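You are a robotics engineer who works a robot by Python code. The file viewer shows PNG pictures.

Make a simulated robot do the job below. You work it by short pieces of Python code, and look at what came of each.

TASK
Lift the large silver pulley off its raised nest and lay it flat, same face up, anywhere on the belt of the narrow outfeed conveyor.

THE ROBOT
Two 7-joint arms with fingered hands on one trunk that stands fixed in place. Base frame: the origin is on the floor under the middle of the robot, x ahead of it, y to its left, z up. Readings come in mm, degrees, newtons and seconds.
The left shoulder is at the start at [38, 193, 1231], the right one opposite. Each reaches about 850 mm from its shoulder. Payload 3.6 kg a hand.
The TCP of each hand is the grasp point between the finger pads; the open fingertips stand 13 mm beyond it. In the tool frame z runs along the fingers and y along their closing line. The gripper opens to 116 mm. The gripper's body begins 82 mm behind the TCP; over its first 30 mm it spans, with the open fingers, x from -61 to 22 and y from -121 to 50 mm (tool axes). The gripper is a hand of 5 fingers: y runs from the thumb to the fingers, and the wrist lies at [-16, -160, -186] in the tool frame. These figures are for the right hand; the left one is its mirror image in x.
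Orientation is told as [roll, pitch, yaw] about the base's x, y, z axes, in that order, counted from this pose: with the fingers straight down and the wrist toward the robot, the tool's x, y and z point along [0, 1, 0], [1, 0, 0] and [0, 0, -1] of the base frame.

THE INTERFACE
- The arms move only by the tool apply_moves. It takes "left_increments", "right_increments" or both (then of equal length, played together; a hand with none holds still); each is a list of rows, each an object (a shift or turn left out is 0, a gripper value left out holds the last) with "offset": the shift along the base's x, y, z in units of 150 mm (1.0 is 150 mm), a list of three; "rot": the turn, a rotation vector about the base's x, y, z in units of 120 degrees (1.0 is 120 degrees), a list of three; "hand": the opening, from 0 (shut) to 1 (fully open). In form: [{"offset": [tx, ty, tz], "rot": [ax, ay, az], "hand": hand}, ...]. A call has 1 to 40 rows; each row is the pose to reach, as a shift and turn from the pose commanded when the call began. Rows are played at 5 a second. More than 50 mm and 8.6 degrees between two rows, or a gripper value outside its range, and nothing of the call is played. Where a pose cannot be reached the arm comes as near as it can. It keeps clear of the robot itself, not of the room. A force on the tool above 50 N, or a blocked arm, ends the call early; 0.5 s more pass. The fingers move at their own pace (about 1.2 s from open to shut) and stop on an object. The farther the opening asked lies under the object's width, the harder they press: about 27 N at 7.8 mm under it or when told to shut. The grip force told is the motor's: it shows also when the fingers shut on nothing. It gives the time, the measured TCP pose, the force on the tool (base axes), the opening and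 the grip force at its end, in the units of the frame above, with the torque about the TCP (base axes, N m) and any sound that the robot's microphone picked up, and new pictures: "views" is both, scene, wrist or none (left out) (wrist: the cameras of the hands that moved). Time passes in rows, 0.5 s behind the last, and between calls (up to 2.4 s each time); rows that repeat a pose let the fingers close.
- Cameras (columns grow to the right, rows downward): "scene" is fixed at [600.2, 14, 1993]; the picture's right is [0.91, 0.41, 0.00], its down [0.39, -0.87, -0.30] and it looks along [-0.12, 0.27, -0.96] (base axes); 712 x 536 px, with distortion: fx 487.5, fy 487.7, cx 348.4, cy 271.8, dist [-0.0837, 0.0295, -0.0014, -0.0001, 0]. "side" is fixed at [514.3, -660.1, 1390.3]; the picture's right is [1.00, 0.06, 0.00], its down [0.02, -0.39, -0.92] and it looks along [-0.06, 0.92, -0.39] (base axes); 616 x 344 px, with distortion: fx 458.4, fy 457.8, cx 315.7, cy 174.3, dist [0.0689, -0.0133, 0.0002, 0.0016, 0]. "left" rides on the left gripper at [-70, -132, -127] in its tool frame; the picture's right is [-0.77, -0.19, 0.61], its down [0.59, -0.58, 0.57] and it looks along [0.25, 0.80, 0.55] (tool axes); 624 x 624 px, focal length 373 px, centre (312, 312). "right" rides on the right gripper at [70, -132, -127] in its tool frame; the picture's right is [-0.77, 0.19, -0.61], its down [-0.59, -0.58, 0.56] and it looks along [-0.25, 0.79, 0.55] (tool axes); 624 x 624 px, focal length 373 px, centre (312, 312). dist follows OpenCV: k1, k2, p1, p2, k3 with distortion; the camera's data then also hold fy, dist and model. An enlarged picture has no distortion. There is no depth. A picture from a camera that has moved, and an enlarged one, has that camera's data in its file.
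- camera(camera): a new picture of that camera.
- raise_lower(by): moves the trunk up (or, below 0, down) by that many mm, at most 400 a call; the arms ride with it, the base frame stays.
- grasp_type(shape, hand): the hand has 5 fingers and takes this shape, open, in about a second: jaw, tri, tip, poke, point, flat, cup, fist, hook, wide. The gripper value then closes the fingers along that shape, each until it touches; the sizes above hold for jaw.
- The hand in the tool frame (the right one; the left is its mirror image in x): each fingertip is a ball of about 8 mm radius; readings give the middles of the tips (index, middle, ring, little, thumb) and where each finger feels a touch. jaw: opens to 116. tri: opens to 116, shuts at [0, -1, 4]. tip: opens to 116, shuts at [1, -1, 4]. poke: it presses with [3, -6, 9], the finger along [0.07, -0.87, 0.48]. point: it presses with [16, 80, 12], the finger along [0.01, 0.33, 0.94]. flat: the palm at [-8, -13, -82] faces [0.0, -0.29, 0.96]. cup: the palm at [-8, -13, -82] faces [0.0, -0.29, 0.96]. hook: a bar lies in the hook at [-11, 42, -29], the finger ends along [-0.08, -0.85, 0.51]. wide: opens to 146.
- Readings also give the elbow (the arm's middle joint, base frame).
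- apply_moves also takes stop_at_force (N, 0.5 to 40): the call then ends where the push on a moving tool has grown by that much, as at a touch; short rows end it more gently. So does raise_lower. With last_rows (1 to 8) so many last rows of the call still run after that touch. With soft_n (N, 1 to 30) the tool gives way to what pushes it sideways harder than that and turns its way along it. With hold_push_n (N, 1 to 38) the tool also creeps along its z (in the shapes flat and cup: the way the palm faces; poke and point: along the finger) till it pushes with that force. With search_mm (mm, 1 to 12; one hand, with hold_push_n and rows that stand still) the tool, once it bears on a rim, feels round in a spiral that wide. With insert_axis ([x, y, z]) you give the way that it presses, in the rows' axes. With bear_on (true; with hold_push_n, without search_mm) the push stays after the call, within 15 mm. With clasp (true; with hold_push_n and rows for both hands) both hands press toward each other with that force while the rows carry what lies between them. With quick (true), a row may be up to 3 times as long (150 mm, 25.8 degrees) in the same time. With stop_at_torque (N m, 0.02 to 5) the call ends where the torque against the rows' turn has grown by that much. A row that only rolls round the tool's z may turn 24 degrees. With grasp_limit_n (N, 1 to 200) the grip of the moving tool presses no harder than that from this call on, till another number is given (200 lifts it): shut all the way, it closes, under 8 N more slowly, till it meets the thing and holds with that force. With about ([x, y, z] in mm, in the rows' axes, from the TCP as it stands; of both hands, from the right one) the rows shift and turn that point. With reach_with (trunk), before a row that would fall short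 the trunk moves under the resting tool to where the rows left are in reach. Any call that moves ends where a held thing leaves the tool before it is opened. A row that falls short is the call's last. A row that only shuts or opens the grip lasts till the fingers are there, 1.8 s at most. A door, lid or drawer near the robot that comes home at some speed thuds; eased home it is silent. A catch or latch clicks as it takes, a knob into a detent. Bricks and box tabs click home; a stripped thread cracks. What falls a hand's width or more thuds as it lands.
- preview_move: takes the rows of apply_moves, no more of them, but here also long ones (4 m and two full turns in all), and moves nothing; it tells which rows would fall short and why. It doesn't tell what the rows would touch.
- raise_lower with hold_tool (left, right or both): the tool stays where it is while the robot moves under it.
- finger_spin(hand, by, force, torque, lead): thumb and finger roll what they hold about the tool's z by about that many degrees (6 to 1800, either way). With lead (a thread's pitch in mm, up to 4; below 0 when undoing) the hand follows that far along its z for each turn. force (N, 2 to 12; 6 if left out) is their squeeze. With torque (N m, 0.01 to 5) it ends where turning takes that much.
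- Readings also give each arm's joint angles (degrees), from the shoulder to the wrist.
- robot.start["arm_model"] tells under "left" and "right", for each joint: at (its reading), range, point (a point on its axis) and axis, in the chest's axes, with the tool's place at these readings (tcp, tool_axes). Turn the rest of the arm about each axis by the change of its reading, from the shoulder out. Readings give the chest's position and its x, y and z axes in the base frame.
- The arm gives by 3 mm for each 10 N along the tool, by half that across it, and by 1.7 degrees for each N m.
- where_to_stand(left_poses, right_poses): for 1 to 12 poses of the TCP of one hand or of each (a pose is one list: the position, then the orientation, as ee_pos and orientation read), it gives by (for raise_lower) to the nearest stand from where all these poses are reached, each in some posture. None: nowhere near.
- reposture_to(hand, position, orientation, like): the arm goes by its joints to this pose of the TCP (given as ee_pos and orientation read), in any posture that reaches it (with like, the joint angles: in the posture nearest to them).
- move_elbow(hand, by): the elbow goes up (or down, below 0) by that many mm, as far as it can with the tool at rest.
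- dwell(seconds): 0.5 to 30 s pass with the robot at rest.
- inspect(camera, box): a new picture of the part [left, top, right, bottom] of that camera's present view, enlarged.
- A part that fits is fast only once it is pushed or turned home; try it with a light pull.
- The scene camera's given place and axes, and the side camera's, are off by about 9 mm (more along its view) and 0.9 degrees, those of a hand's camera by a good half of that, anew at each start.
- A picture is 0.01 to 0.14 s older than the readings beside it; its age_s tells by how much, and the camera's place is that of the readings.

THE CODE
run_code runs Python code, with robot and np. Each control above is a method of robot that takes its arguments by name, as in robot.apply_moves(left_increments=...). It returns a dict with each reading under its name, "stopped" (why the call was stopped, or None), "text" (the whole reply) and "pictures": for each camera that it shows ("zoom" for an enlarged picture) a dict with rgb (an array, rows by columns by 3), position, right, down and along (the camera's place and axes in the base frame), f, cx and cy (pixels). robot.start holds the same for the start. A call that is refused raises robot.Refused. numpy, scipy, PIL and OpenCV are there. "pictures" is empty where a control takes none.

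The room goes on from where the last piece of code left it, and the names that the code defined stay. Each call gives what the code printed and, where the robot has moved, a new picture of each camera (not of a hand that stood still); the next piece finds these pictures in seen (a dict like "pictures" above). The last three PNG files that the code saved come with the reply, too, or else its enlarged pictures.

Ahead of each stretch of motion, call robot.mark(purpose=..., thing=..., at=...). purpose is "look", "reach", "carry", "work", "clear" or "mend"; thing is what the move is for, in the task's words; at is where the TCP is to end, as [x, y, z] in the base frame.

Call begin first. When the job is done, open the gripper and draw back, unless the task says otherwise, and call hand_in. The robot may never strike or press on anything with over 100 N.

Request:
begin()

```text
The code runs in /workdir/runs/start0.
clock: 0.0
left_ee_pos: [364.2, 476.5, 1243.5]
left_orientation: [-0.1, 0.0, 0.1]
left_ft_force: [-0.1, -0.1, 0.0]
left_ft_torque: [-0.03, -0.03, 0.01]
left_grip_width: 116.0
left_finger_force: 0.0
left_shape: jaw
left_fingertips: [[-8.6, 67.0, 5.4], [10.0, 66.0, 5.8], [27.6, 66.0, 0.6], [44.5, 66.0, -19.8], [0.0, -66.4, 4.2]]
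left_joint angles: [-3.5, 78.1, 62.1, 109.2, 86.5, -98.2, 8.2]
left_elbow: [39.9, 501.8, 1188.8]
right_ee_pos: [598.5, -8.3, 1152.3]
right_orientation: [-0.1, 0.0, 0.0]
right_ft_force: [-0.3, 0.4, 0.7]
right_ft_torque: [0.0, -0.01, 0.0]
right_grip_width: 115.8
right_finger_force: 0.1
right_shape: jaw
right_fingertips: [[9.0, 65.9, 5.1], [-10.4, 65.9, 4.7], [-28.2, 65.4, 0.4], [-44.6, 65.9, -18.8], [0.5, -66.7, 4.0]]
right_joint angles: [83.0, 39.3, -50.2, 102.5, 44.1, -95.5, 67.9]
right_elbow: [360.4, -286.1, 1238.4]
trunk travel left (down, up): [-425.0, 337.0]
chest position: [19.8, 0.5, 1231.6]
chest axes: [[0.9979, 0.0, -0.0642], [0.0, 1.0, -0.0004], [0.0642, 0.0004, 0.9979]]
at 0 s; pictures: scene, right, left, side
```

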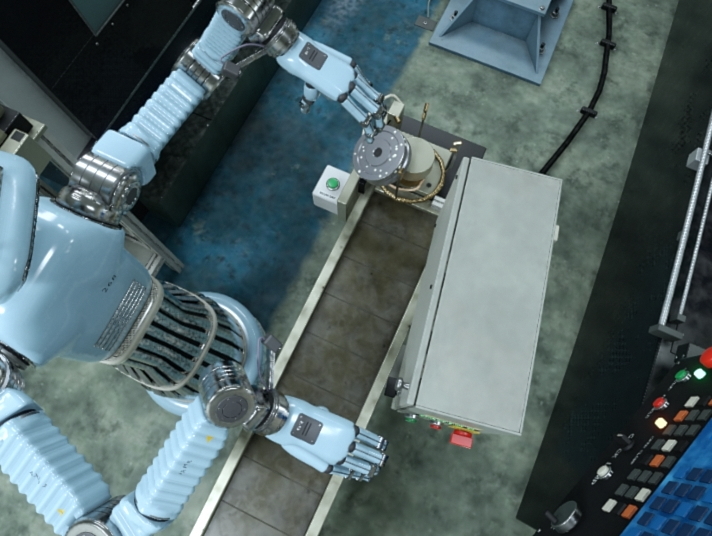

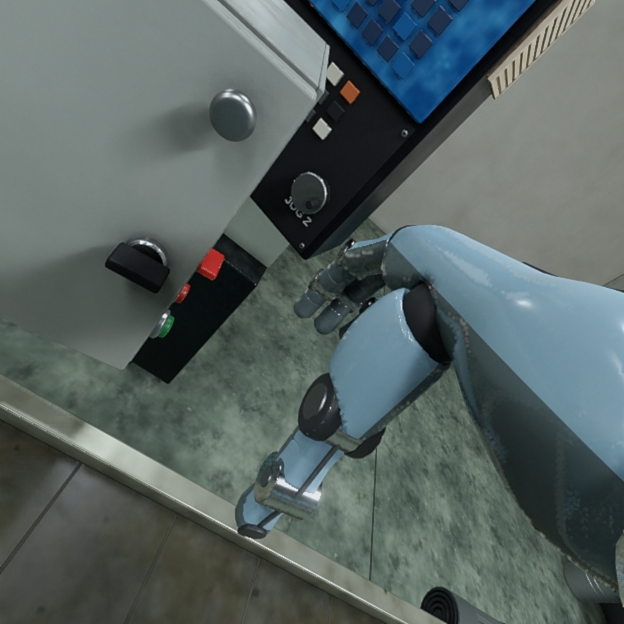

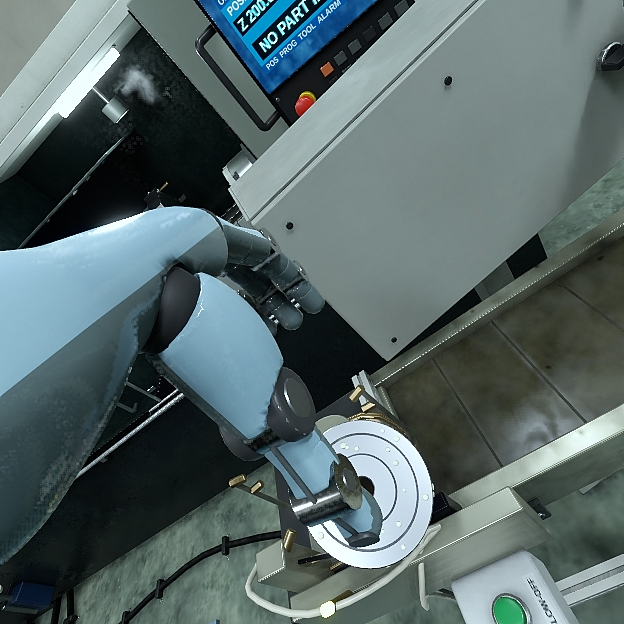

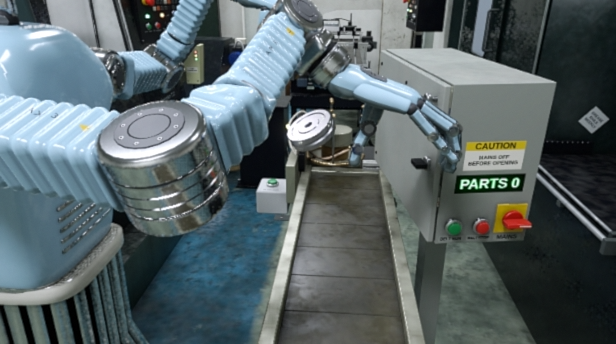

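```python
import numpy as np, cv2
from PIL import Image
S=robot.start
print(S.keys())
for k,p in S['pictures'].items():
    print(k,{a:(b if a!='rgb' else b.shape) for a,b in p.items()})
print(S['arm_model'])
z1=robot.inspect(camera='scene',box=[320,90,470,230])
z2=robot.inspect(camera='side',box=[265,90,385,190])
z3=robot.inspect(camera='left',box=[250,370,490,610])
for z in (z1,z2,z3):
    print(z['text']); print({a:(b if a!='rgb' else b.shape) for a,b in z['pictures']['zoom'].items()})
```

```text
dict_keys(['stopped', 'text', 'clock', 'left_ee_pos', 'left_orientation', 'left_ft_force', 'left_ft_torque', 'left_grip_width', 'left_finger_force', 'left_shape', 'left_fingertips', 'left_joint angles', 'left_elbow', 'right_ee_pos', 'right_orientation', 'right_ft_force', 'right_ft_torque', 'right_grip_width', 'right_finger_force', 'right_shape', 'right_fingertips', 'right_joint angles', 'right_elbow', 'trunk travel left (down, up)', 'chest position', 'chest axes', 'pictures', 'arm_model'])
scene {'position': array([ 600.2,   14. , 1993. ]), 'right': array([0.9111, 0.4121, 0.    ]), 'down': array([ 0.3937, -0.8705, -0.2953]), 'along': array([-0.1217,  0.2691, -0.9554]), 'f': 487.5, 'cx': 348.4, 'cy': 271.8, 'fy': 487.7, 'dist': array([-0.0837,  0.0295, -0.0014, -0.0001,  0.    ]), 'model': 'radial', 'age_s': 0.08, 'rgb': (536, 712, 3)}
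right {'position': array([ 466.3,   62.2, 1279.7]), 'right': array([ 0.186 , -0.7696,  0.6108]), 'down': array([-0.5779, -0.5885, -0.5654]), 'along': array([ 0.7947, -0.2478, -0.5542]), 'f': 372.6, 'cx': 312.0, 'cy': 312.0, 'age_s': 0.107, 'rgb': (624, 624, 3)}
left {'position': array([ 232.6,  405.2, 1372. ]), 'right': array([-0.188 , -0.7695, -0.6105]), 'down': array([-0.5764,  0.5897, -0.5657]), 'along': array([ 0.7952,  0.2455, -0.5544]), 'f': 372.6, 'cx': 312.0, 'cy': 312.0, 'age_s': 0.08, 'rgb': (624, 624, 3)}
side {'position': array([ 514.3, -660.1, 1390.3]), 'right': array([0.998 , 0.0633, 0.    ]), 'down': array([ 0.0246, -0.3872, -0.9217]), 'along': array([-0.0583,  0.9198, -0.388 ]), 'f': 458.4, 'cx': 315.7, 'cy': 174.3, 'fy': 457.8, 'dist': array([ 0.0689, -0.0133,  0.0002,  0.0016,  0.    ]), 'model': 'radial', 'age_s': 0.088, 'rgb': (344, 616, 3)}
{'left': {'at': [-3.55, 78.1, 62.12, 109.23, 86.51, -98.2, 8.22], 'range': [[-66.0, 170.0], [-23.0, 147.0], [-147.0, 147.0], [2.0, 144.0], [-164.0, 164.0], [-115.0, 115.0], [-172.0, 172.0]], 'point': [[19.6, 124.1, 0.1], [18.4, 192.1, 0.2], [15.6, 283.7, -19.0], [24.0, 502.9, -39.4], [73.8, 518.6, 41.9], [170.8, 490.8, 209.8], [214.0, 490.9, 175.7]], 'axis': [[0.0001, -0.9552, -0.2959], [0.9981, 0.0183, -0.0588], [0.03, -0.9783, 0.205], [0.8571, -0.0803, -0.5089], [-0.4955, 0.1419, -0.8569], [-0.0886, -0.9897, -0.1126], [-0.7846, -0.0003, 0.62]], 'slides': [False, False, False, False, False, False, False], 'tcp': [342.6, 474.7, 34.1], 'tool_axes': [[0.0, 1.0, 0.0004], [0.9979, 0.0, 0.0643], [0.0643, 0.0004, -0.9979]]}, 'right': {'at': [83.0, 39.33, -50.19, 102.52, 44.1, -95.5, 67.85], 'range': [[-66.0, 170.0], [-23.0, 147.0], [-147.0, 147.0], [2.0, 144.0], [-164.0, 164.0], [-115.0, 115.0], [-172.0, 172.0]], 'point':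 [[19.6, -125.0, 0.0], [39.6, -187.9, 16.9], [125.6, -224.7, 17.2], [337.1, -285.6, 28.6], [380.0, -206.4, 63.6], [410.8, -25.9, 133.0], [454.0, -25.8, 98.8]], 'axis': [[-0.0001, -0.9555, 0.2952], [-0.1216, -0.293, -0.9484], [0.9194, -0.3934, 0.0036], [-0.1461, -0.3328, 0.9316], [0.1572, 0.9219, 0.354], [0.5748, -0.3769, 0.7263], [0.7843, 0.0006, -0.6203]], 'slides': [False, False, False, False, False, False, False], 'tcp': [582.5, -9.5, -42.8], 'tool_axes': [[-0.0005, 1.0, 0.0003], [0.998, 0.0005, 0.0638], [0.0638, 0.0003, -0.998]]}}
3.78 times; it has an f, cx and cy of its own
{'position': array([ 600.2,   14. , 1993. ]), 'right': array([0.9111, 0.4121, 0.    ]), 'down': array([ 0.3937, -0.8705, -0.2953]), 'along': array([-0.1217,  0.2691, -0.9554]), 'f': 1843.0, 'cx': 176.7, 'cy': 696.8, 'age_s': 0.08, 'rgb': (539, 712, 3)}
3.47 times; it has an f, cx and cy of its own
{'position': array([ 514.3, -660.1, 1390.3]), 'right': array([0.998 , 0.0633, 0.    ]), 'down': array([ 0.0246, -0.3872, -0.9217]), 'along': array([-0.0583,  0.9198, -0.388 ]), 'f': 1589.4, 'cx': 275.9, 'cy': 291.8, 'age_s': 0.088, 'rgb': (346, 616, 3)}
2.60 times; it has an f, cx and cy of its own
{'position': array([ 232.6,  405.2, 1372. ]), 'right': array([-0.188 , -0.7695, -0.6105]), 'down': array([-0.5764,  0.5897, -0.5657]), 'along': array([ 0.7952,  0.2455, -0.5544]), 'f': 968.7, 'cx': 161.2, 'cy': -150.8, 'age_s': 0.08, 'rgb': (624, 624, 3)}
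at 0 s; pictures: 002_zoom.png, 003_zoom.png, 004_zoom.png
```

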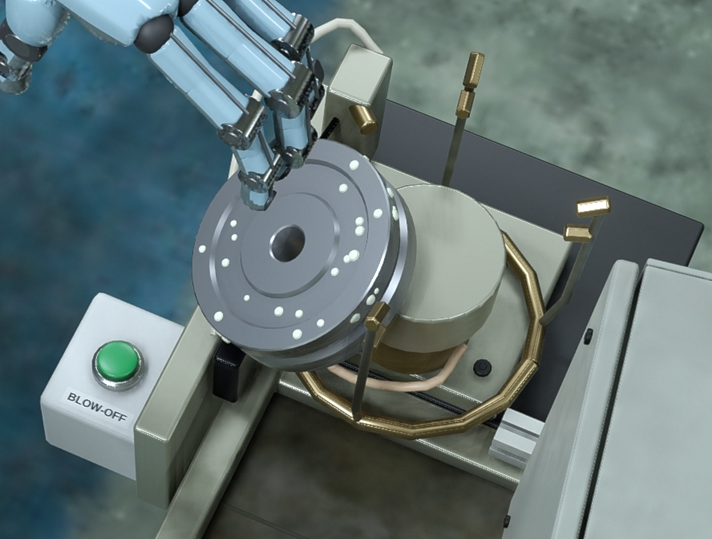

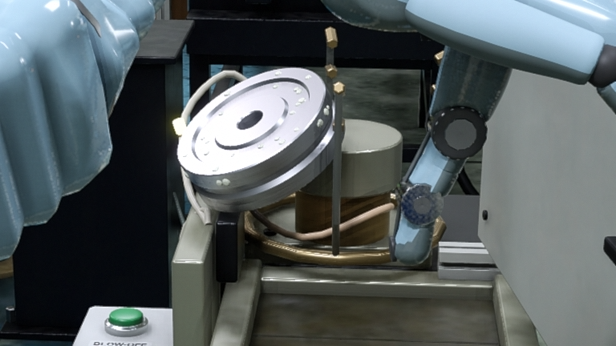

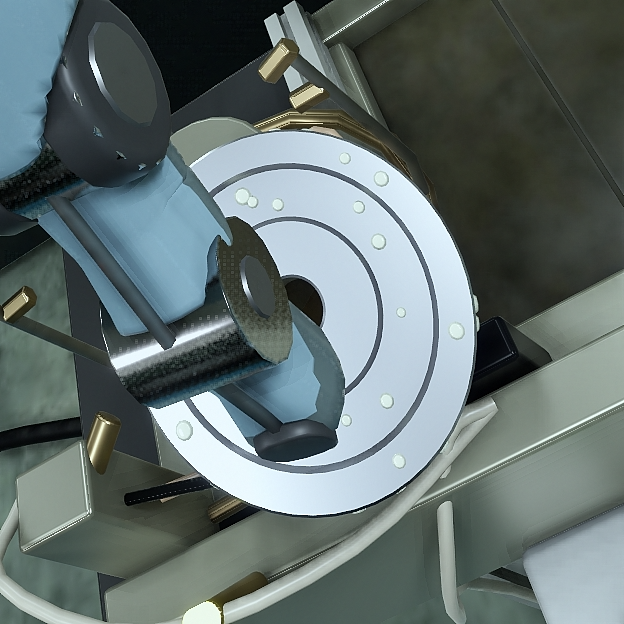

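```python
Z={}
Z['sc']=robot.inspect(camera='scene',box=[340,115,430,200])['pictures']['zoom']
Z['sd']=robot.inspect(camera='side',box=[275,100,350,160])['pictures']['zoom']
Z['lf']=robot.inspect(camera='left',box=[270,400,450,590])['pictures']['zoom']
for k,z in Z.items():
    print(k,{a:(b if a!='rgb' else b.shape) for a,b in z.items()})
    im=Image.fromarray(z['rgb']); 
    im.resize((im.width*2,im.height*2),Image.BICUBIC).save(f'z_{k}.png')
```

```text
sc {'position': array([ 600.2,   14. , 1993. ]), 'right': array([0.9111, 0.4121, 0.    ]), 'down': array([ 0.3937, -0.8705, -0.2953]), 'along': array([-0.1217,  0.2691, -0.9554]), 'f': 3042.0, 'cx': 125.0, 'cy': 986.9, 'age_s': 0.08, 'rgb': (539, 712, 3)}
sd {'position': array([ 514.3, -660.1, 1390.3]), 'right': array([0.998 , 0.0633, 0.    ]), 'down': array([ 0.0246, -0.3872, -0.9217]), 'along': array([-0.0583,  0.9198, -0.388 ]), 'f': 2646.9, 'cx': 326.4, 'cy': 428.9, 'age_s': 0.088, 'rgb': (346, 616, 3)}
lf {'position': array([ 232.6,  405.2, 1372. ]), 'right': array([-0.188 , -0.7695, -0.6105]), 'down': array([-0.5764,  0.5897, -0.5657]), 'along': array([ 0.7952,  0.2455, -0.5544]), 'f': 1223.6, 'cx': 154.4, 'cy': -289.0, 'age_s': 0.08, 'rgb': (624, 624, 3)}
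at 0 s; pictures: z_sc.png, z_sd.png, z_lf.png
```

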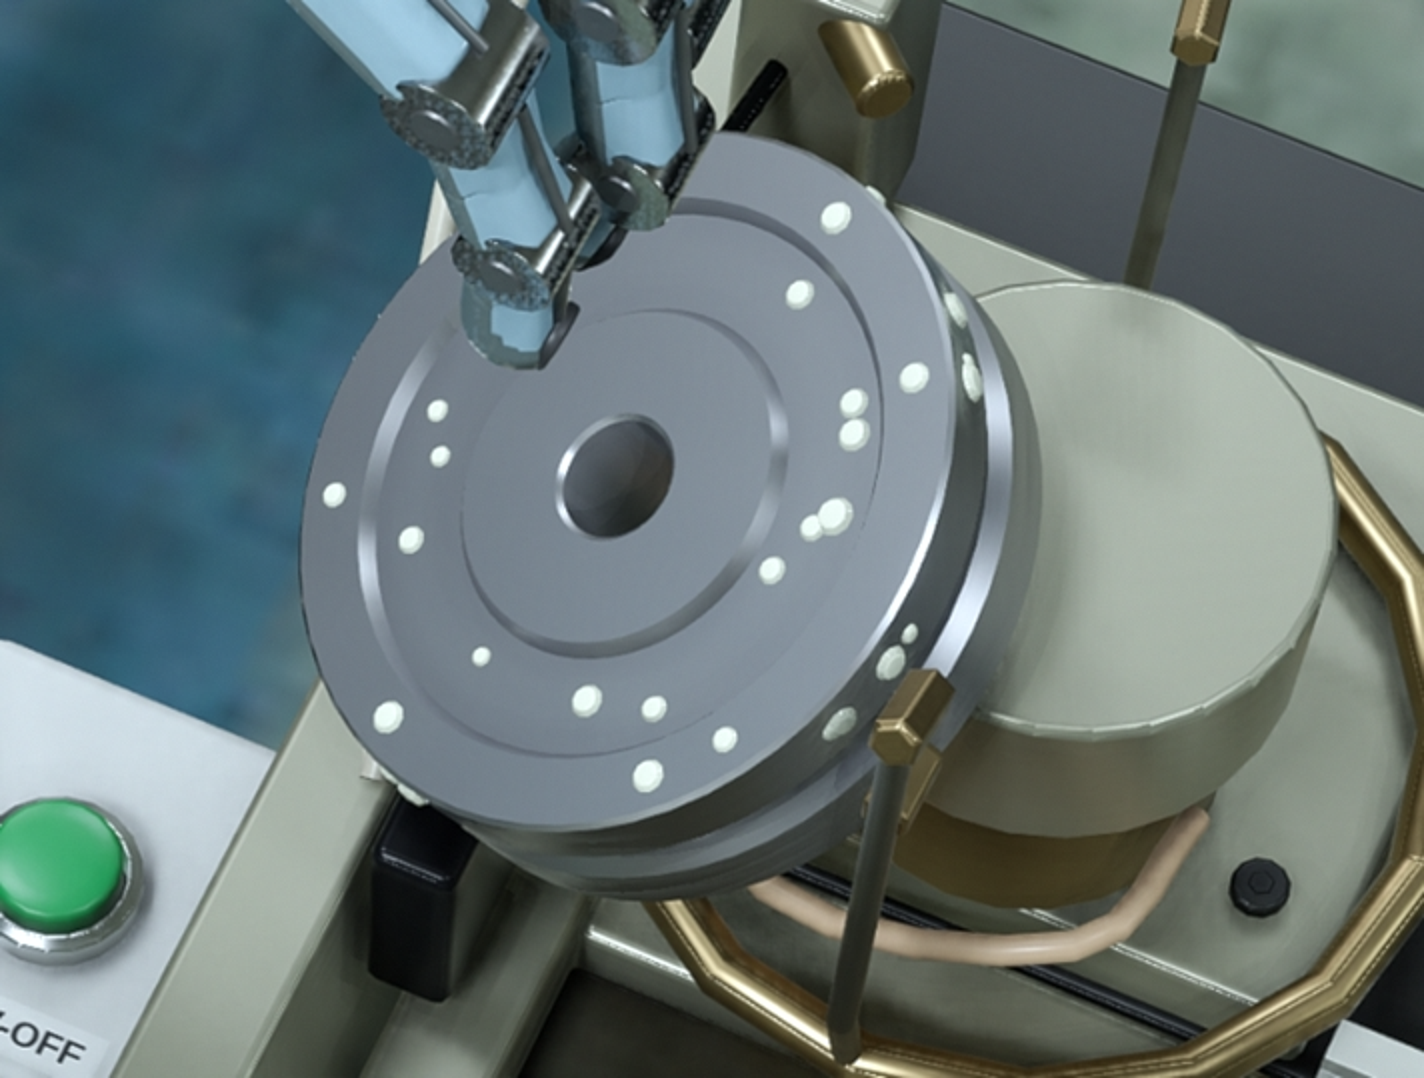

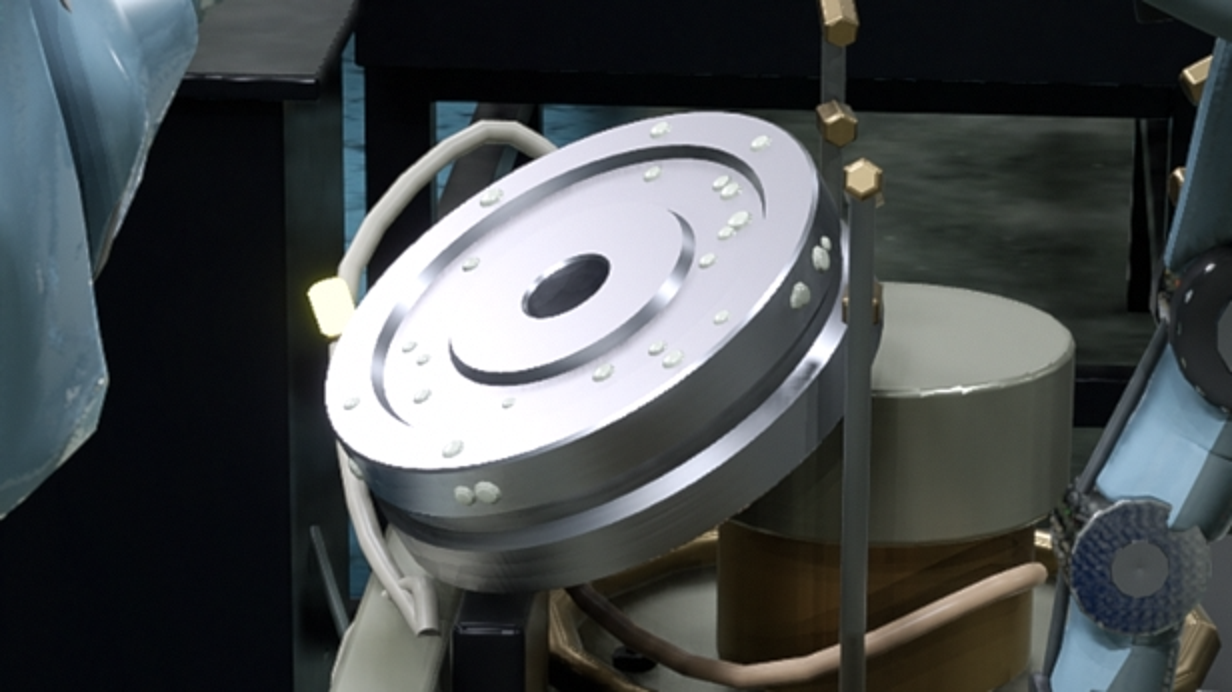

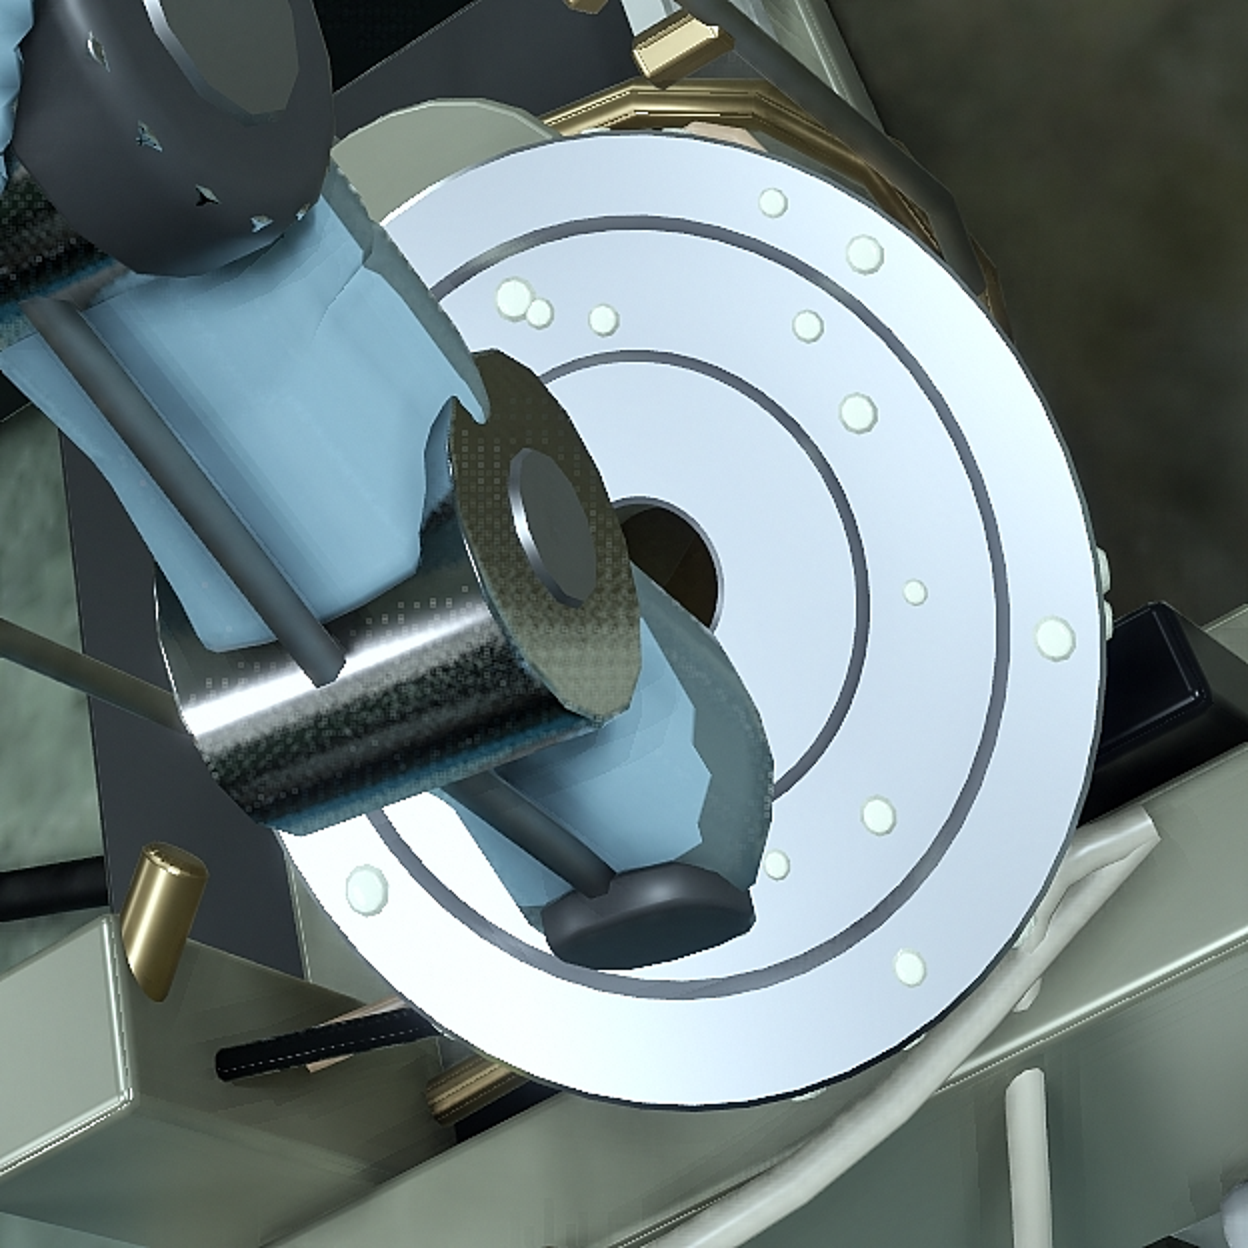

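```python
def ray(p,u,v,s=1.0):
    if s!=1: u=(u+0.5)/s-0.5; v=(v+0.5)/s-0.5
    if 'dist' in p and p.get('dist') is not None:
        K=np.array([[p['f'],0,p['cx']],[0,p.get('fy',p['f']),p['cy']],[0,0,1]])
        x,y=cv2.undistortPoints(np.array([[[u,v]]],float),K,np.array(p['dist'],float))[0,0]
    else:
        x,y=(u-p['cx'])/p['f'],(v-p['cy'])/p['f']
    d=p['right']*x+p['down']*y+p['along']
    return np.array(p['position'],float),d/np.linalg.norm(d)
def proj(p,X,s=1.0):
    X=np.atleast_2d(X)-p['position']
    c=np.c_[X@p['right'],X@p['down'],X@p['along']]
    if 'dist' in p:
        K=np.array([[p['f'],0,p['cx']],[0,p.get('fy',p['f']),p['cy']],[0,0,1]])
        uv=cv2.projectPoints(c,np.zeros(3),np.zeros(3),K,np.array(p['dist'],float))[0][:,0]
    else:
        uv=np.c_[c[:,0]/c[:,2]*p['f']+p['cx'],c[:,1]/c[:,2]*p['f']+p['cy']]
    return (uv+0.5)*s-0.5
def tri(rays):
    A=np.zeros((3,3));b=np.zeros(3)
    for o,d in rays:
        M=np.eye(3)-np.outer(d,d);A+=M;b+=M@o
    X=np.linalg.solve(A,b)
    return X,[np.linalg.norm(np.cross(X-o,d)) for o,d in rays]
sc=dict(A=(334,494),B=(388,717),C=(648,775),D=(724,739),E=(913,377),F=(835,217),G=(437,410),H=(440,456),I=(411,539),J=(481,656),K=(587,700),L=(654,707),M=(771,570),N=(811,528),O=(835,515),P=(853,434),Q=(853,402),R=(799,293),hole=(615,476))
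sd=dict(A=(351,403),B=(453,448),C=(672,358),D=(721,317),K=(602,371),L=(656,348),M=(707,260),N=(726,232),O=(739,219),P=(729,189),Q=(721,182),R=(652,173),E=(760,143),F=(659,129),G=(408,346),H=(422,359),I=(422,396),J=(508,403),hole=(566,286))
lf=dict(A=(909,968),B=(1055,638),C=(864,254),D=(773,202),H=(776,864),I=(878,815),J=(915,592),K=(858,412),L=(807,326),M=(603,319),N=(538,313),O=(514,298))
P={}
for k in sc:
    rs=[ray(Z['sc'],*sc[k],2),ray(Z['sd'],*sd[k],2)]
    X2,e2=tri(rs)
    out=f"{k} {X2.round(1)} {np.round(e2,1)}"
    if k in lf:
        X3,e3=tri(rs+[ray(Z['lf'],*lf[k],2)]); out+=f"  | {X3.round(1)} {np.round(e3,1)}"
    P[k]=X2
    print(out)
for grp in ('ABCDEF','GHIJKLMNOPQR'):
    Q=np.array([P[k] for k in grp]); c=Q.mean(0); n=np.linalg.svd(Q-c)[2][2]; n*=np.sign(n[2]); print(c,n,np.degrees(np.arccos(n[2])),((Q-c)@n).round(1))
```

```text
A [365.2 565.8 991.3] [2.5 2.5]  | [367.3 559.9 995.1] [3.6 4.  3. ]
B [393.9 526.3 993.5] [2.3 2.3]  | [396.  519.3 998.1] [4.3 4.  3.4]
C [ 446.   522.3 1018.1] [2.3 2.3]  | [ 448.3  514.4 1023.9] [4.4 4.9 4. ]
D [ 456.8  530.4 1025.8] [2.1 2.1]  | [ 459.2  522.4 1031.9] [4.2 5.1 4.1]
E [ 462.8  597.1 1049.7] [2.1 2.1]
F [ 436.7  624.1 1045.5] [2.4 2.4]
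G [ 377.4  584.9 1000. ] [2.6 2.6]
H [381.7 576.7 999.4] [2.6 2.6]  | [ 384.   570.7 1003.5] [3.4 4.5 3.2]
I [383. 561. 995.] [2.4 2.4]  | [385.3 554.6 999.2] [3.7 4.2 3.2]
J [ 405.7  541.4 1000. ] [2.3 2.3]  | [ 408.   534.3 1004.9] [4.1 4.4 3.5]
K [ 428.7  535.7 1010.3] [2.4 2.4]  | [ 431.   528.2 1015.7] [4.2 4.7 3.8]
L [ 441.3  536.3 1016. ] [2.2 2.2]  | [ 443.7  528.4 1021.9] [4.2 5.  4. ]
M [ 451.9  562.5 1030.1] [2.2 2.2]  | [ 454.3  555.1 1035.9] [3.5 5.3 4.1]
N [ 455.9  570.5 1034.8] [2.1 2.1]  | [ 458.4  563.5 1040.5] [3.2 5.3 4.1]
O [ 459.   573.3 1037.3] [2.2 2.2]  | [ 461.5  565.9 1043.1] [3.4 5.4 4.2]
P [ 456.   587.7 1040.6] [2.4 2.4]
Q [ 453.6  593.6 1040.7] [2.2 2.2]
R [ 435.6  612.1 1037.5] [2.3 2.3]
hole [ 417.   574.7 1019.3] [2.2 2.2]
[ 426.91104441  560.99483807 1020.64204254] [-0.42897285 -0.2704713   0.86187445] 30.47229795793626 [-0.1  0.1  0.1 -0.1 -0.1  0.1]
[ 427.48078163  569.64365537 1020.15045022] [-0.43197108 -0.27439485  0.85913238] 30.780693748388842 [ 0.2  0.  -0.  -0.1  0.3 -0.4 -0.1  0.1  0.1  0.3 -0.2 -0.2]
at 0 s; pictures: none, as the robot has not moved
```

```python
def onplane(p,u,v,c,n,s=1.0):
    o,d=ray(p,u,v,s); return o+d*((c-o)@n)/(d@n)
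Q=np.array([P[k] for k in 'ABCDEF']); c0=Q.mean(0); n0=np.linalg.svd(Q-c0)[2][2]; n0*=np.sign(n0[2])
def fitc(pts,n):
    a=np.cross(n,[0,0,1]);a/=np.linalg.norm(a);b=np.cross(n,a)
    m=pts.mean(0);xy=np.c_[(pts-m)@a,(pts-m)@b]
    s=np.linalg.lstsq(np.c_[2*xy,np.ones(len(xy))],(xy**2).sum(1),rcond=None)[0]
    r=np.sqrt(s[2]+s[0]**2+s[1]**2)
    return m+s[0]*a+s[1]*b,r,(np.linalg.norm(xy-s[:2],axis=1)-r).round(1)
rim_sc=[(300,570),(320,440),(380,320),(740,133),(860,183),(930,290),(952,410),(925,550),(850,680),(740,780),(560,830),(420,800),(330,700)]
rim_sd=[(327,400),(360,315),(450,225),(560,152),(710,112),(790,135),(820,200),(780,290),(680,378),(560,440),(430,470),(350,450)]
print(fitc(np.array([onplane(Z['sc'],*q,c0,n0,2) for q in rim_sc]),n0))
print(fitc(np.array([onplane(Z['sd'],*q,c0,n0,2) for q in rim_sd]),n0))
for nm,cam,box in [('a','side',[230,60,420,230]),('b','scene',[290,70,490,240]),('c','left',[200,340,624,624])]:
    z=robot.inspect(camera=cam,box=box)['pictures']['zoom']; Z[nm]=z
    im=Image.fromarray(z['rgb']); im.resize((im.width*2,im.height*2),Image.BICUBIC).save(f'z_{nm}.png')
```

```text
(array([ 420.33006607,  572.71496786, 1021.04453466]), np.float64(66.37138065524496), array([-0.3, -0.3, -0.2,  0.7,  0.6, -0.7, -0.6, -0.3,  0.1,  0.8, -0.4,
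        0.4, -0. ]))
(array([ 416.2600764 ,  574.05213244, 1019.43844175]), np.float64(66.27030737656948), array([ 1.3,  0.4, -1.7,  0.5,  0.1, -1. ,  0.6,  1.7, -0.3, -1.9, -0.7,
        0.9]))
at 0 s; pictures: z_a.png, z_b.png, z_c.png
```

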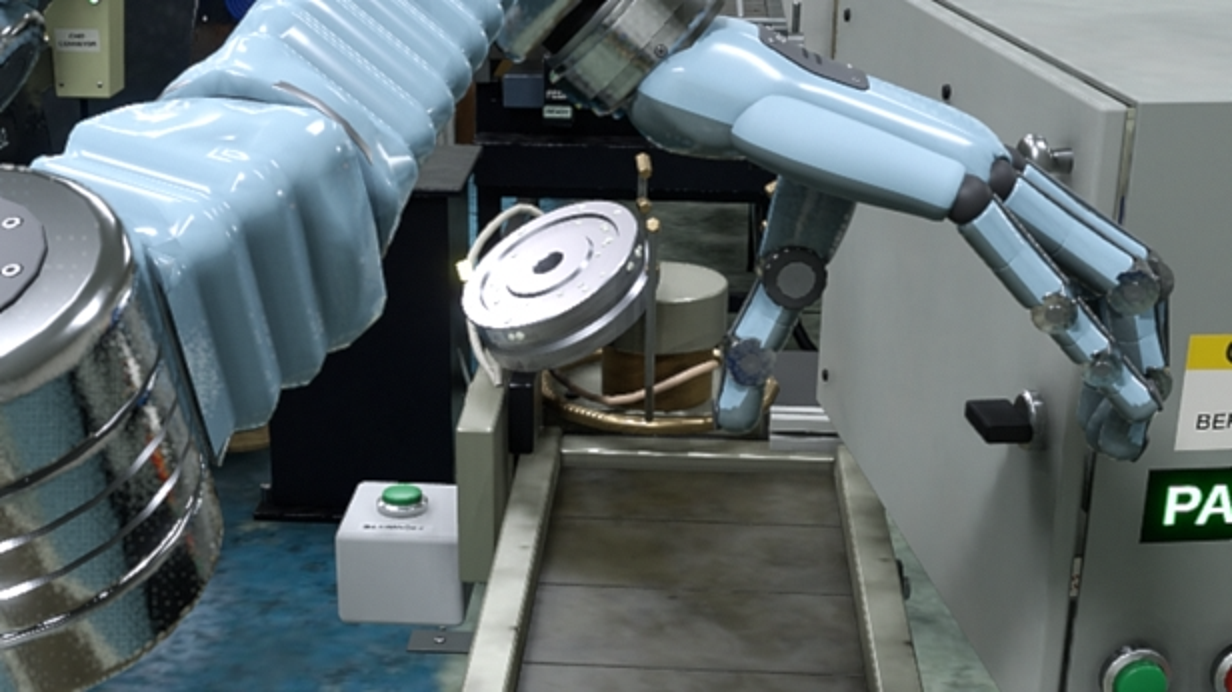

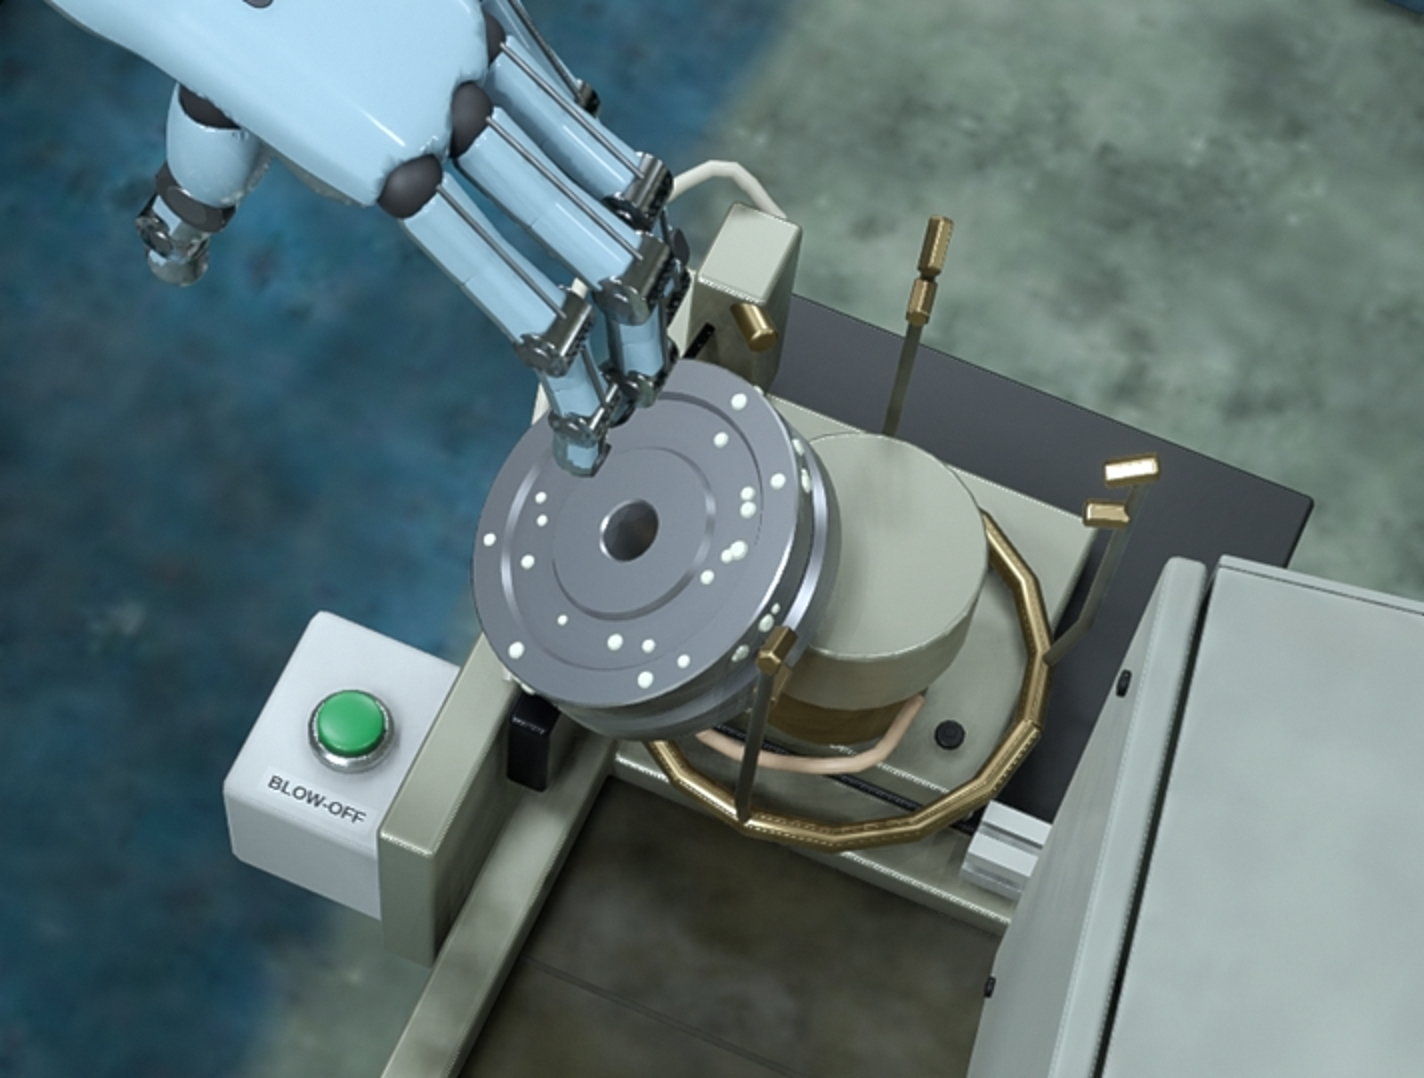

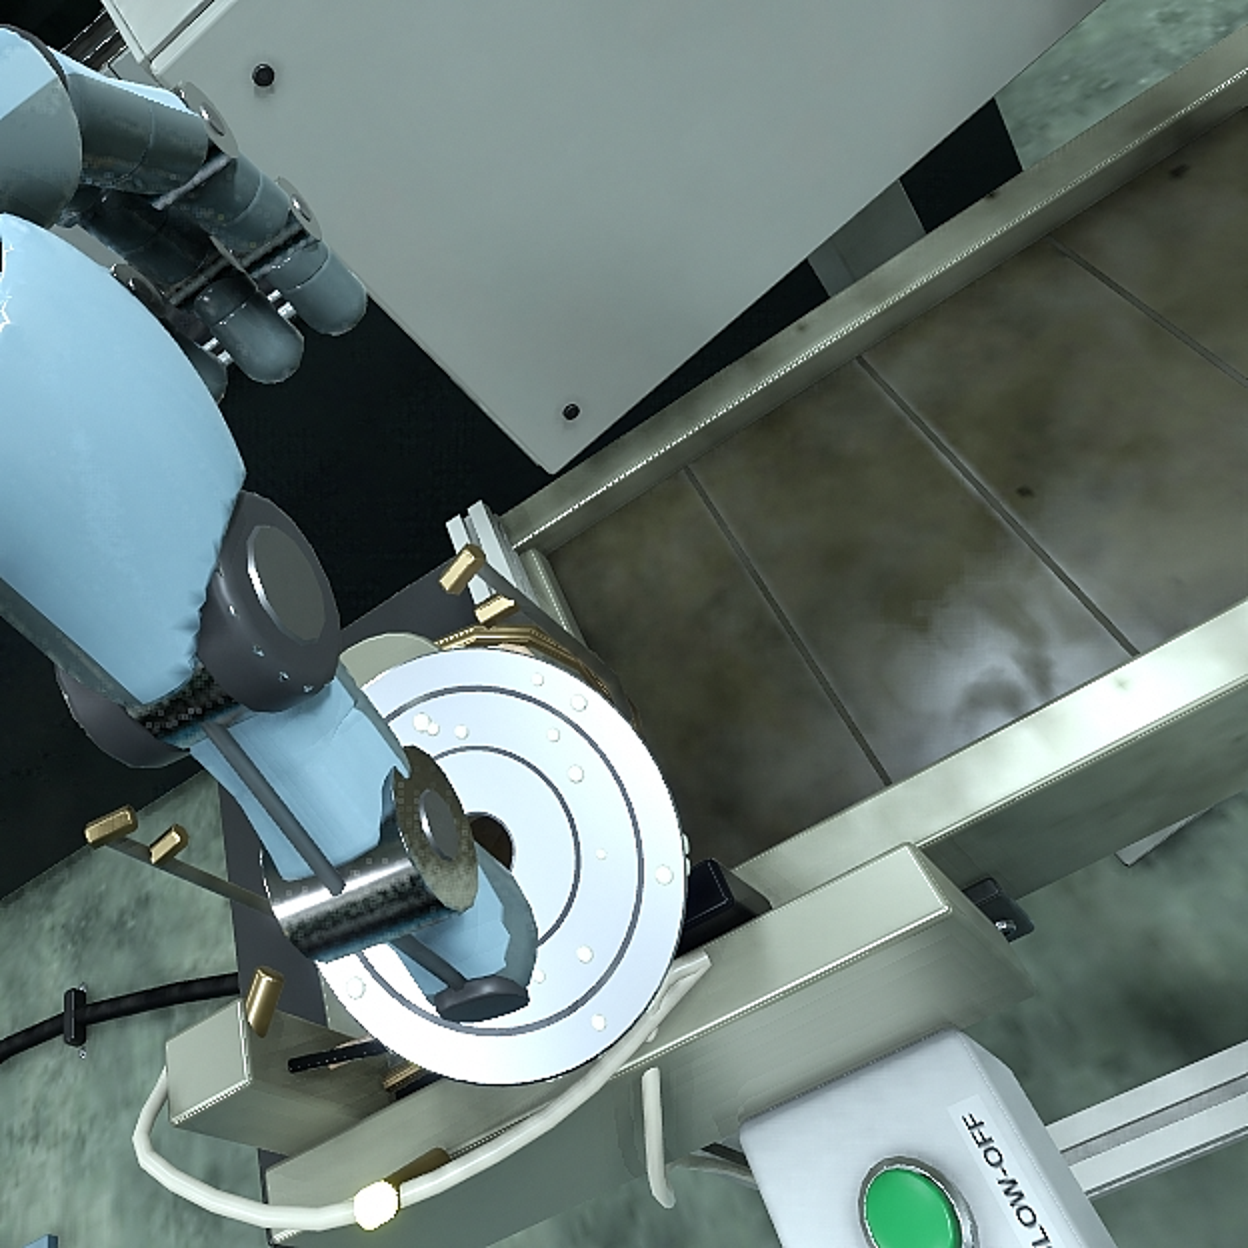

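```python
from scipy.spatial.transform import Rotation as Rot
R0=np.array([[0,1,0],[1,0,0],[0,0,-1.]]).T
def Rtool(o): return Rot.from_euler('xyz',o,degrees=True).as_matrix()@R0
def tips(r,h): return np.array(r[h+'_ee_pos'])+np.array(r[h+'_fingertips'])@Rtool(r[h+'_orientation']).T
TL,TR=tips(S,'left'),tips(S,'right')
print(TL.round(1),TR.round(1))
from PIL import ImageDraw
def show(z,pts,name,s=2,rad=None,lines=()):
    im=Image.fromarray(z['rgb']); im=im.resize((im.width*s,im.height*s),Image.BICUBIC); d=ImageDraw.Draw(im)
    for X in pts:
        u,v=proj(z,X,s)[0]
        r=3 if rad is None else rad*z['f']*s/((X-z['position'])@z['along'])
        d.ellipse([u-r,v-r,u+r,v+r],outline=(255,0,0)); d.ellipse([u-1,v-1,u+1,v+1],fill=(255,0,0))
    for L,col in lines:
        d.line([tuple(q) for q in proj(z,L,s)],fill=col,width=1)
    im.save(name)
Z['t1']=robot.inspect(camera='scene',box=[290,70,410,160])['pictures']['zoom']
Z['t2']=robot.inspect(camera='side',box=[340,100,480,190])['pictures']['zoom']
Z['t3']=robot.inspect(camera='scene',box=[290,400,410,490])['pictures']['zoom']
show(Z['t1'],TL,'t1.png',rad=8);show(Z['t2'],TR,'t2.png',rad=8);show(Z['t3'],TR,'t3.png',rad=8)
```

```text
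[[ 431.2  468.  1238.1]
 [ 430.2  486.6 1237.7]
 [ 430.2  504.2 1242.9]
 [ 430.1  521.1 1263.2]
 [ 297.8  476.4 1239.3]] [[ 6.6440e+02  7.0000e-01  1.1472e+03]
 [ 6.6440e+02 -1.8700e+01  1.1476e+03]
 [ 6.6390e+02 -3.6500e+01  1.1519e+03]
 [ 6.6440e+02 -5.2900e+01  1.1712e+03]
 [ 5.3180e+02 -7.8000e+00  1.1483e+03]]
at 0 s; pictures: t1.png, t2.png, t3.png
```

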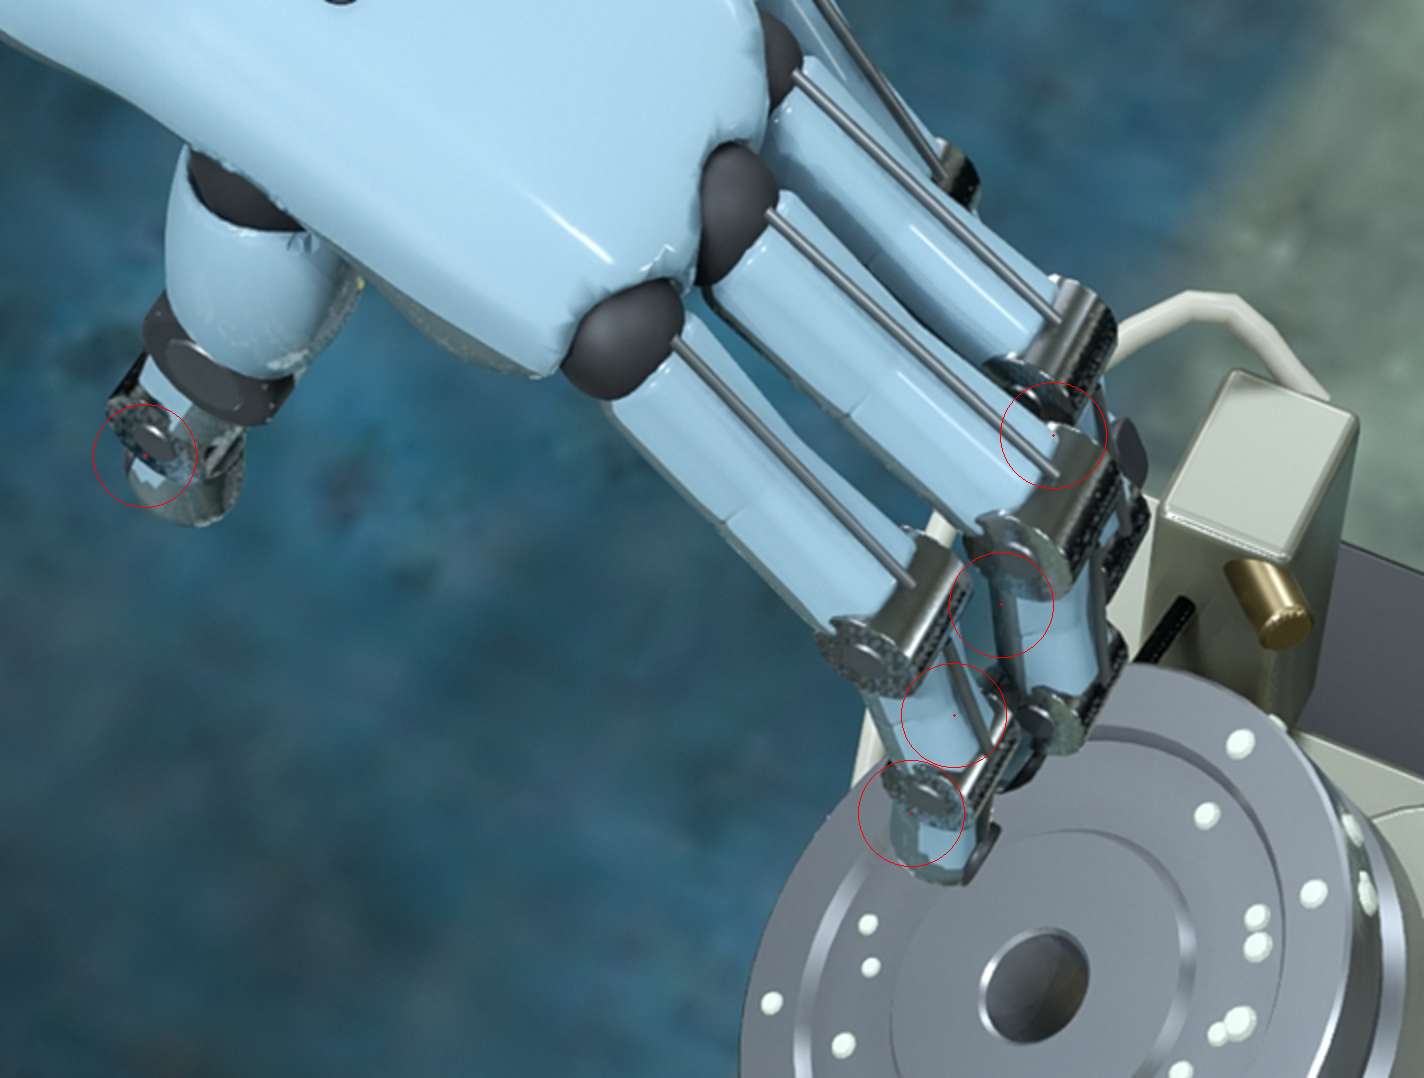

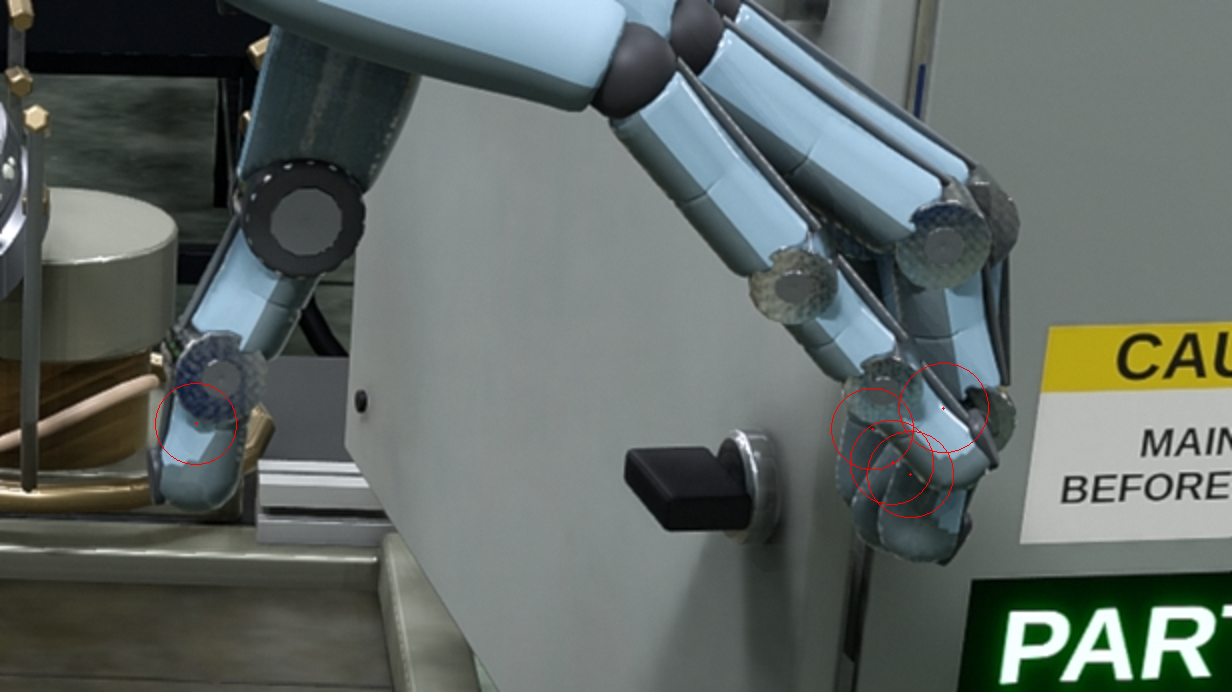

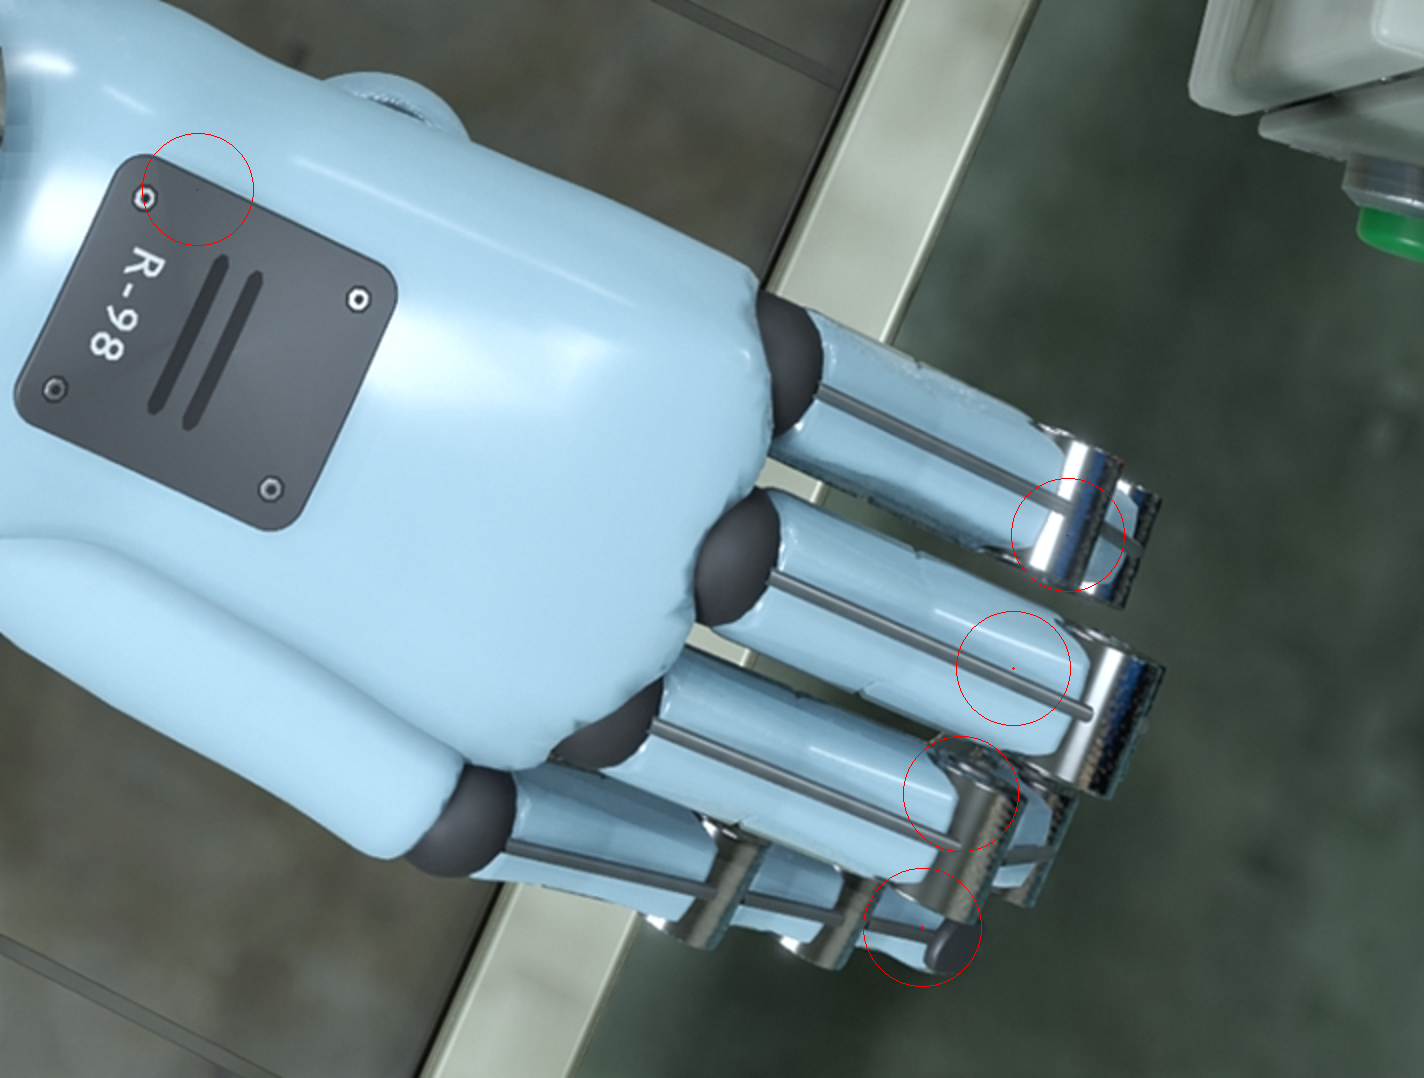

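```python
show(Z['c'],TL,'t1.png',rad=8)
show(S['pictures']['right'],TR,'t2.png',rad=8)
Z['d']=robot.inspect(camera='side',box=[240,40,580,344])['pictures']['zoom']
show(Z['d'],[],'t3.png',s=3)
```

```text
at 0 s; pictures: t1.png, t2.png, t3.png
```

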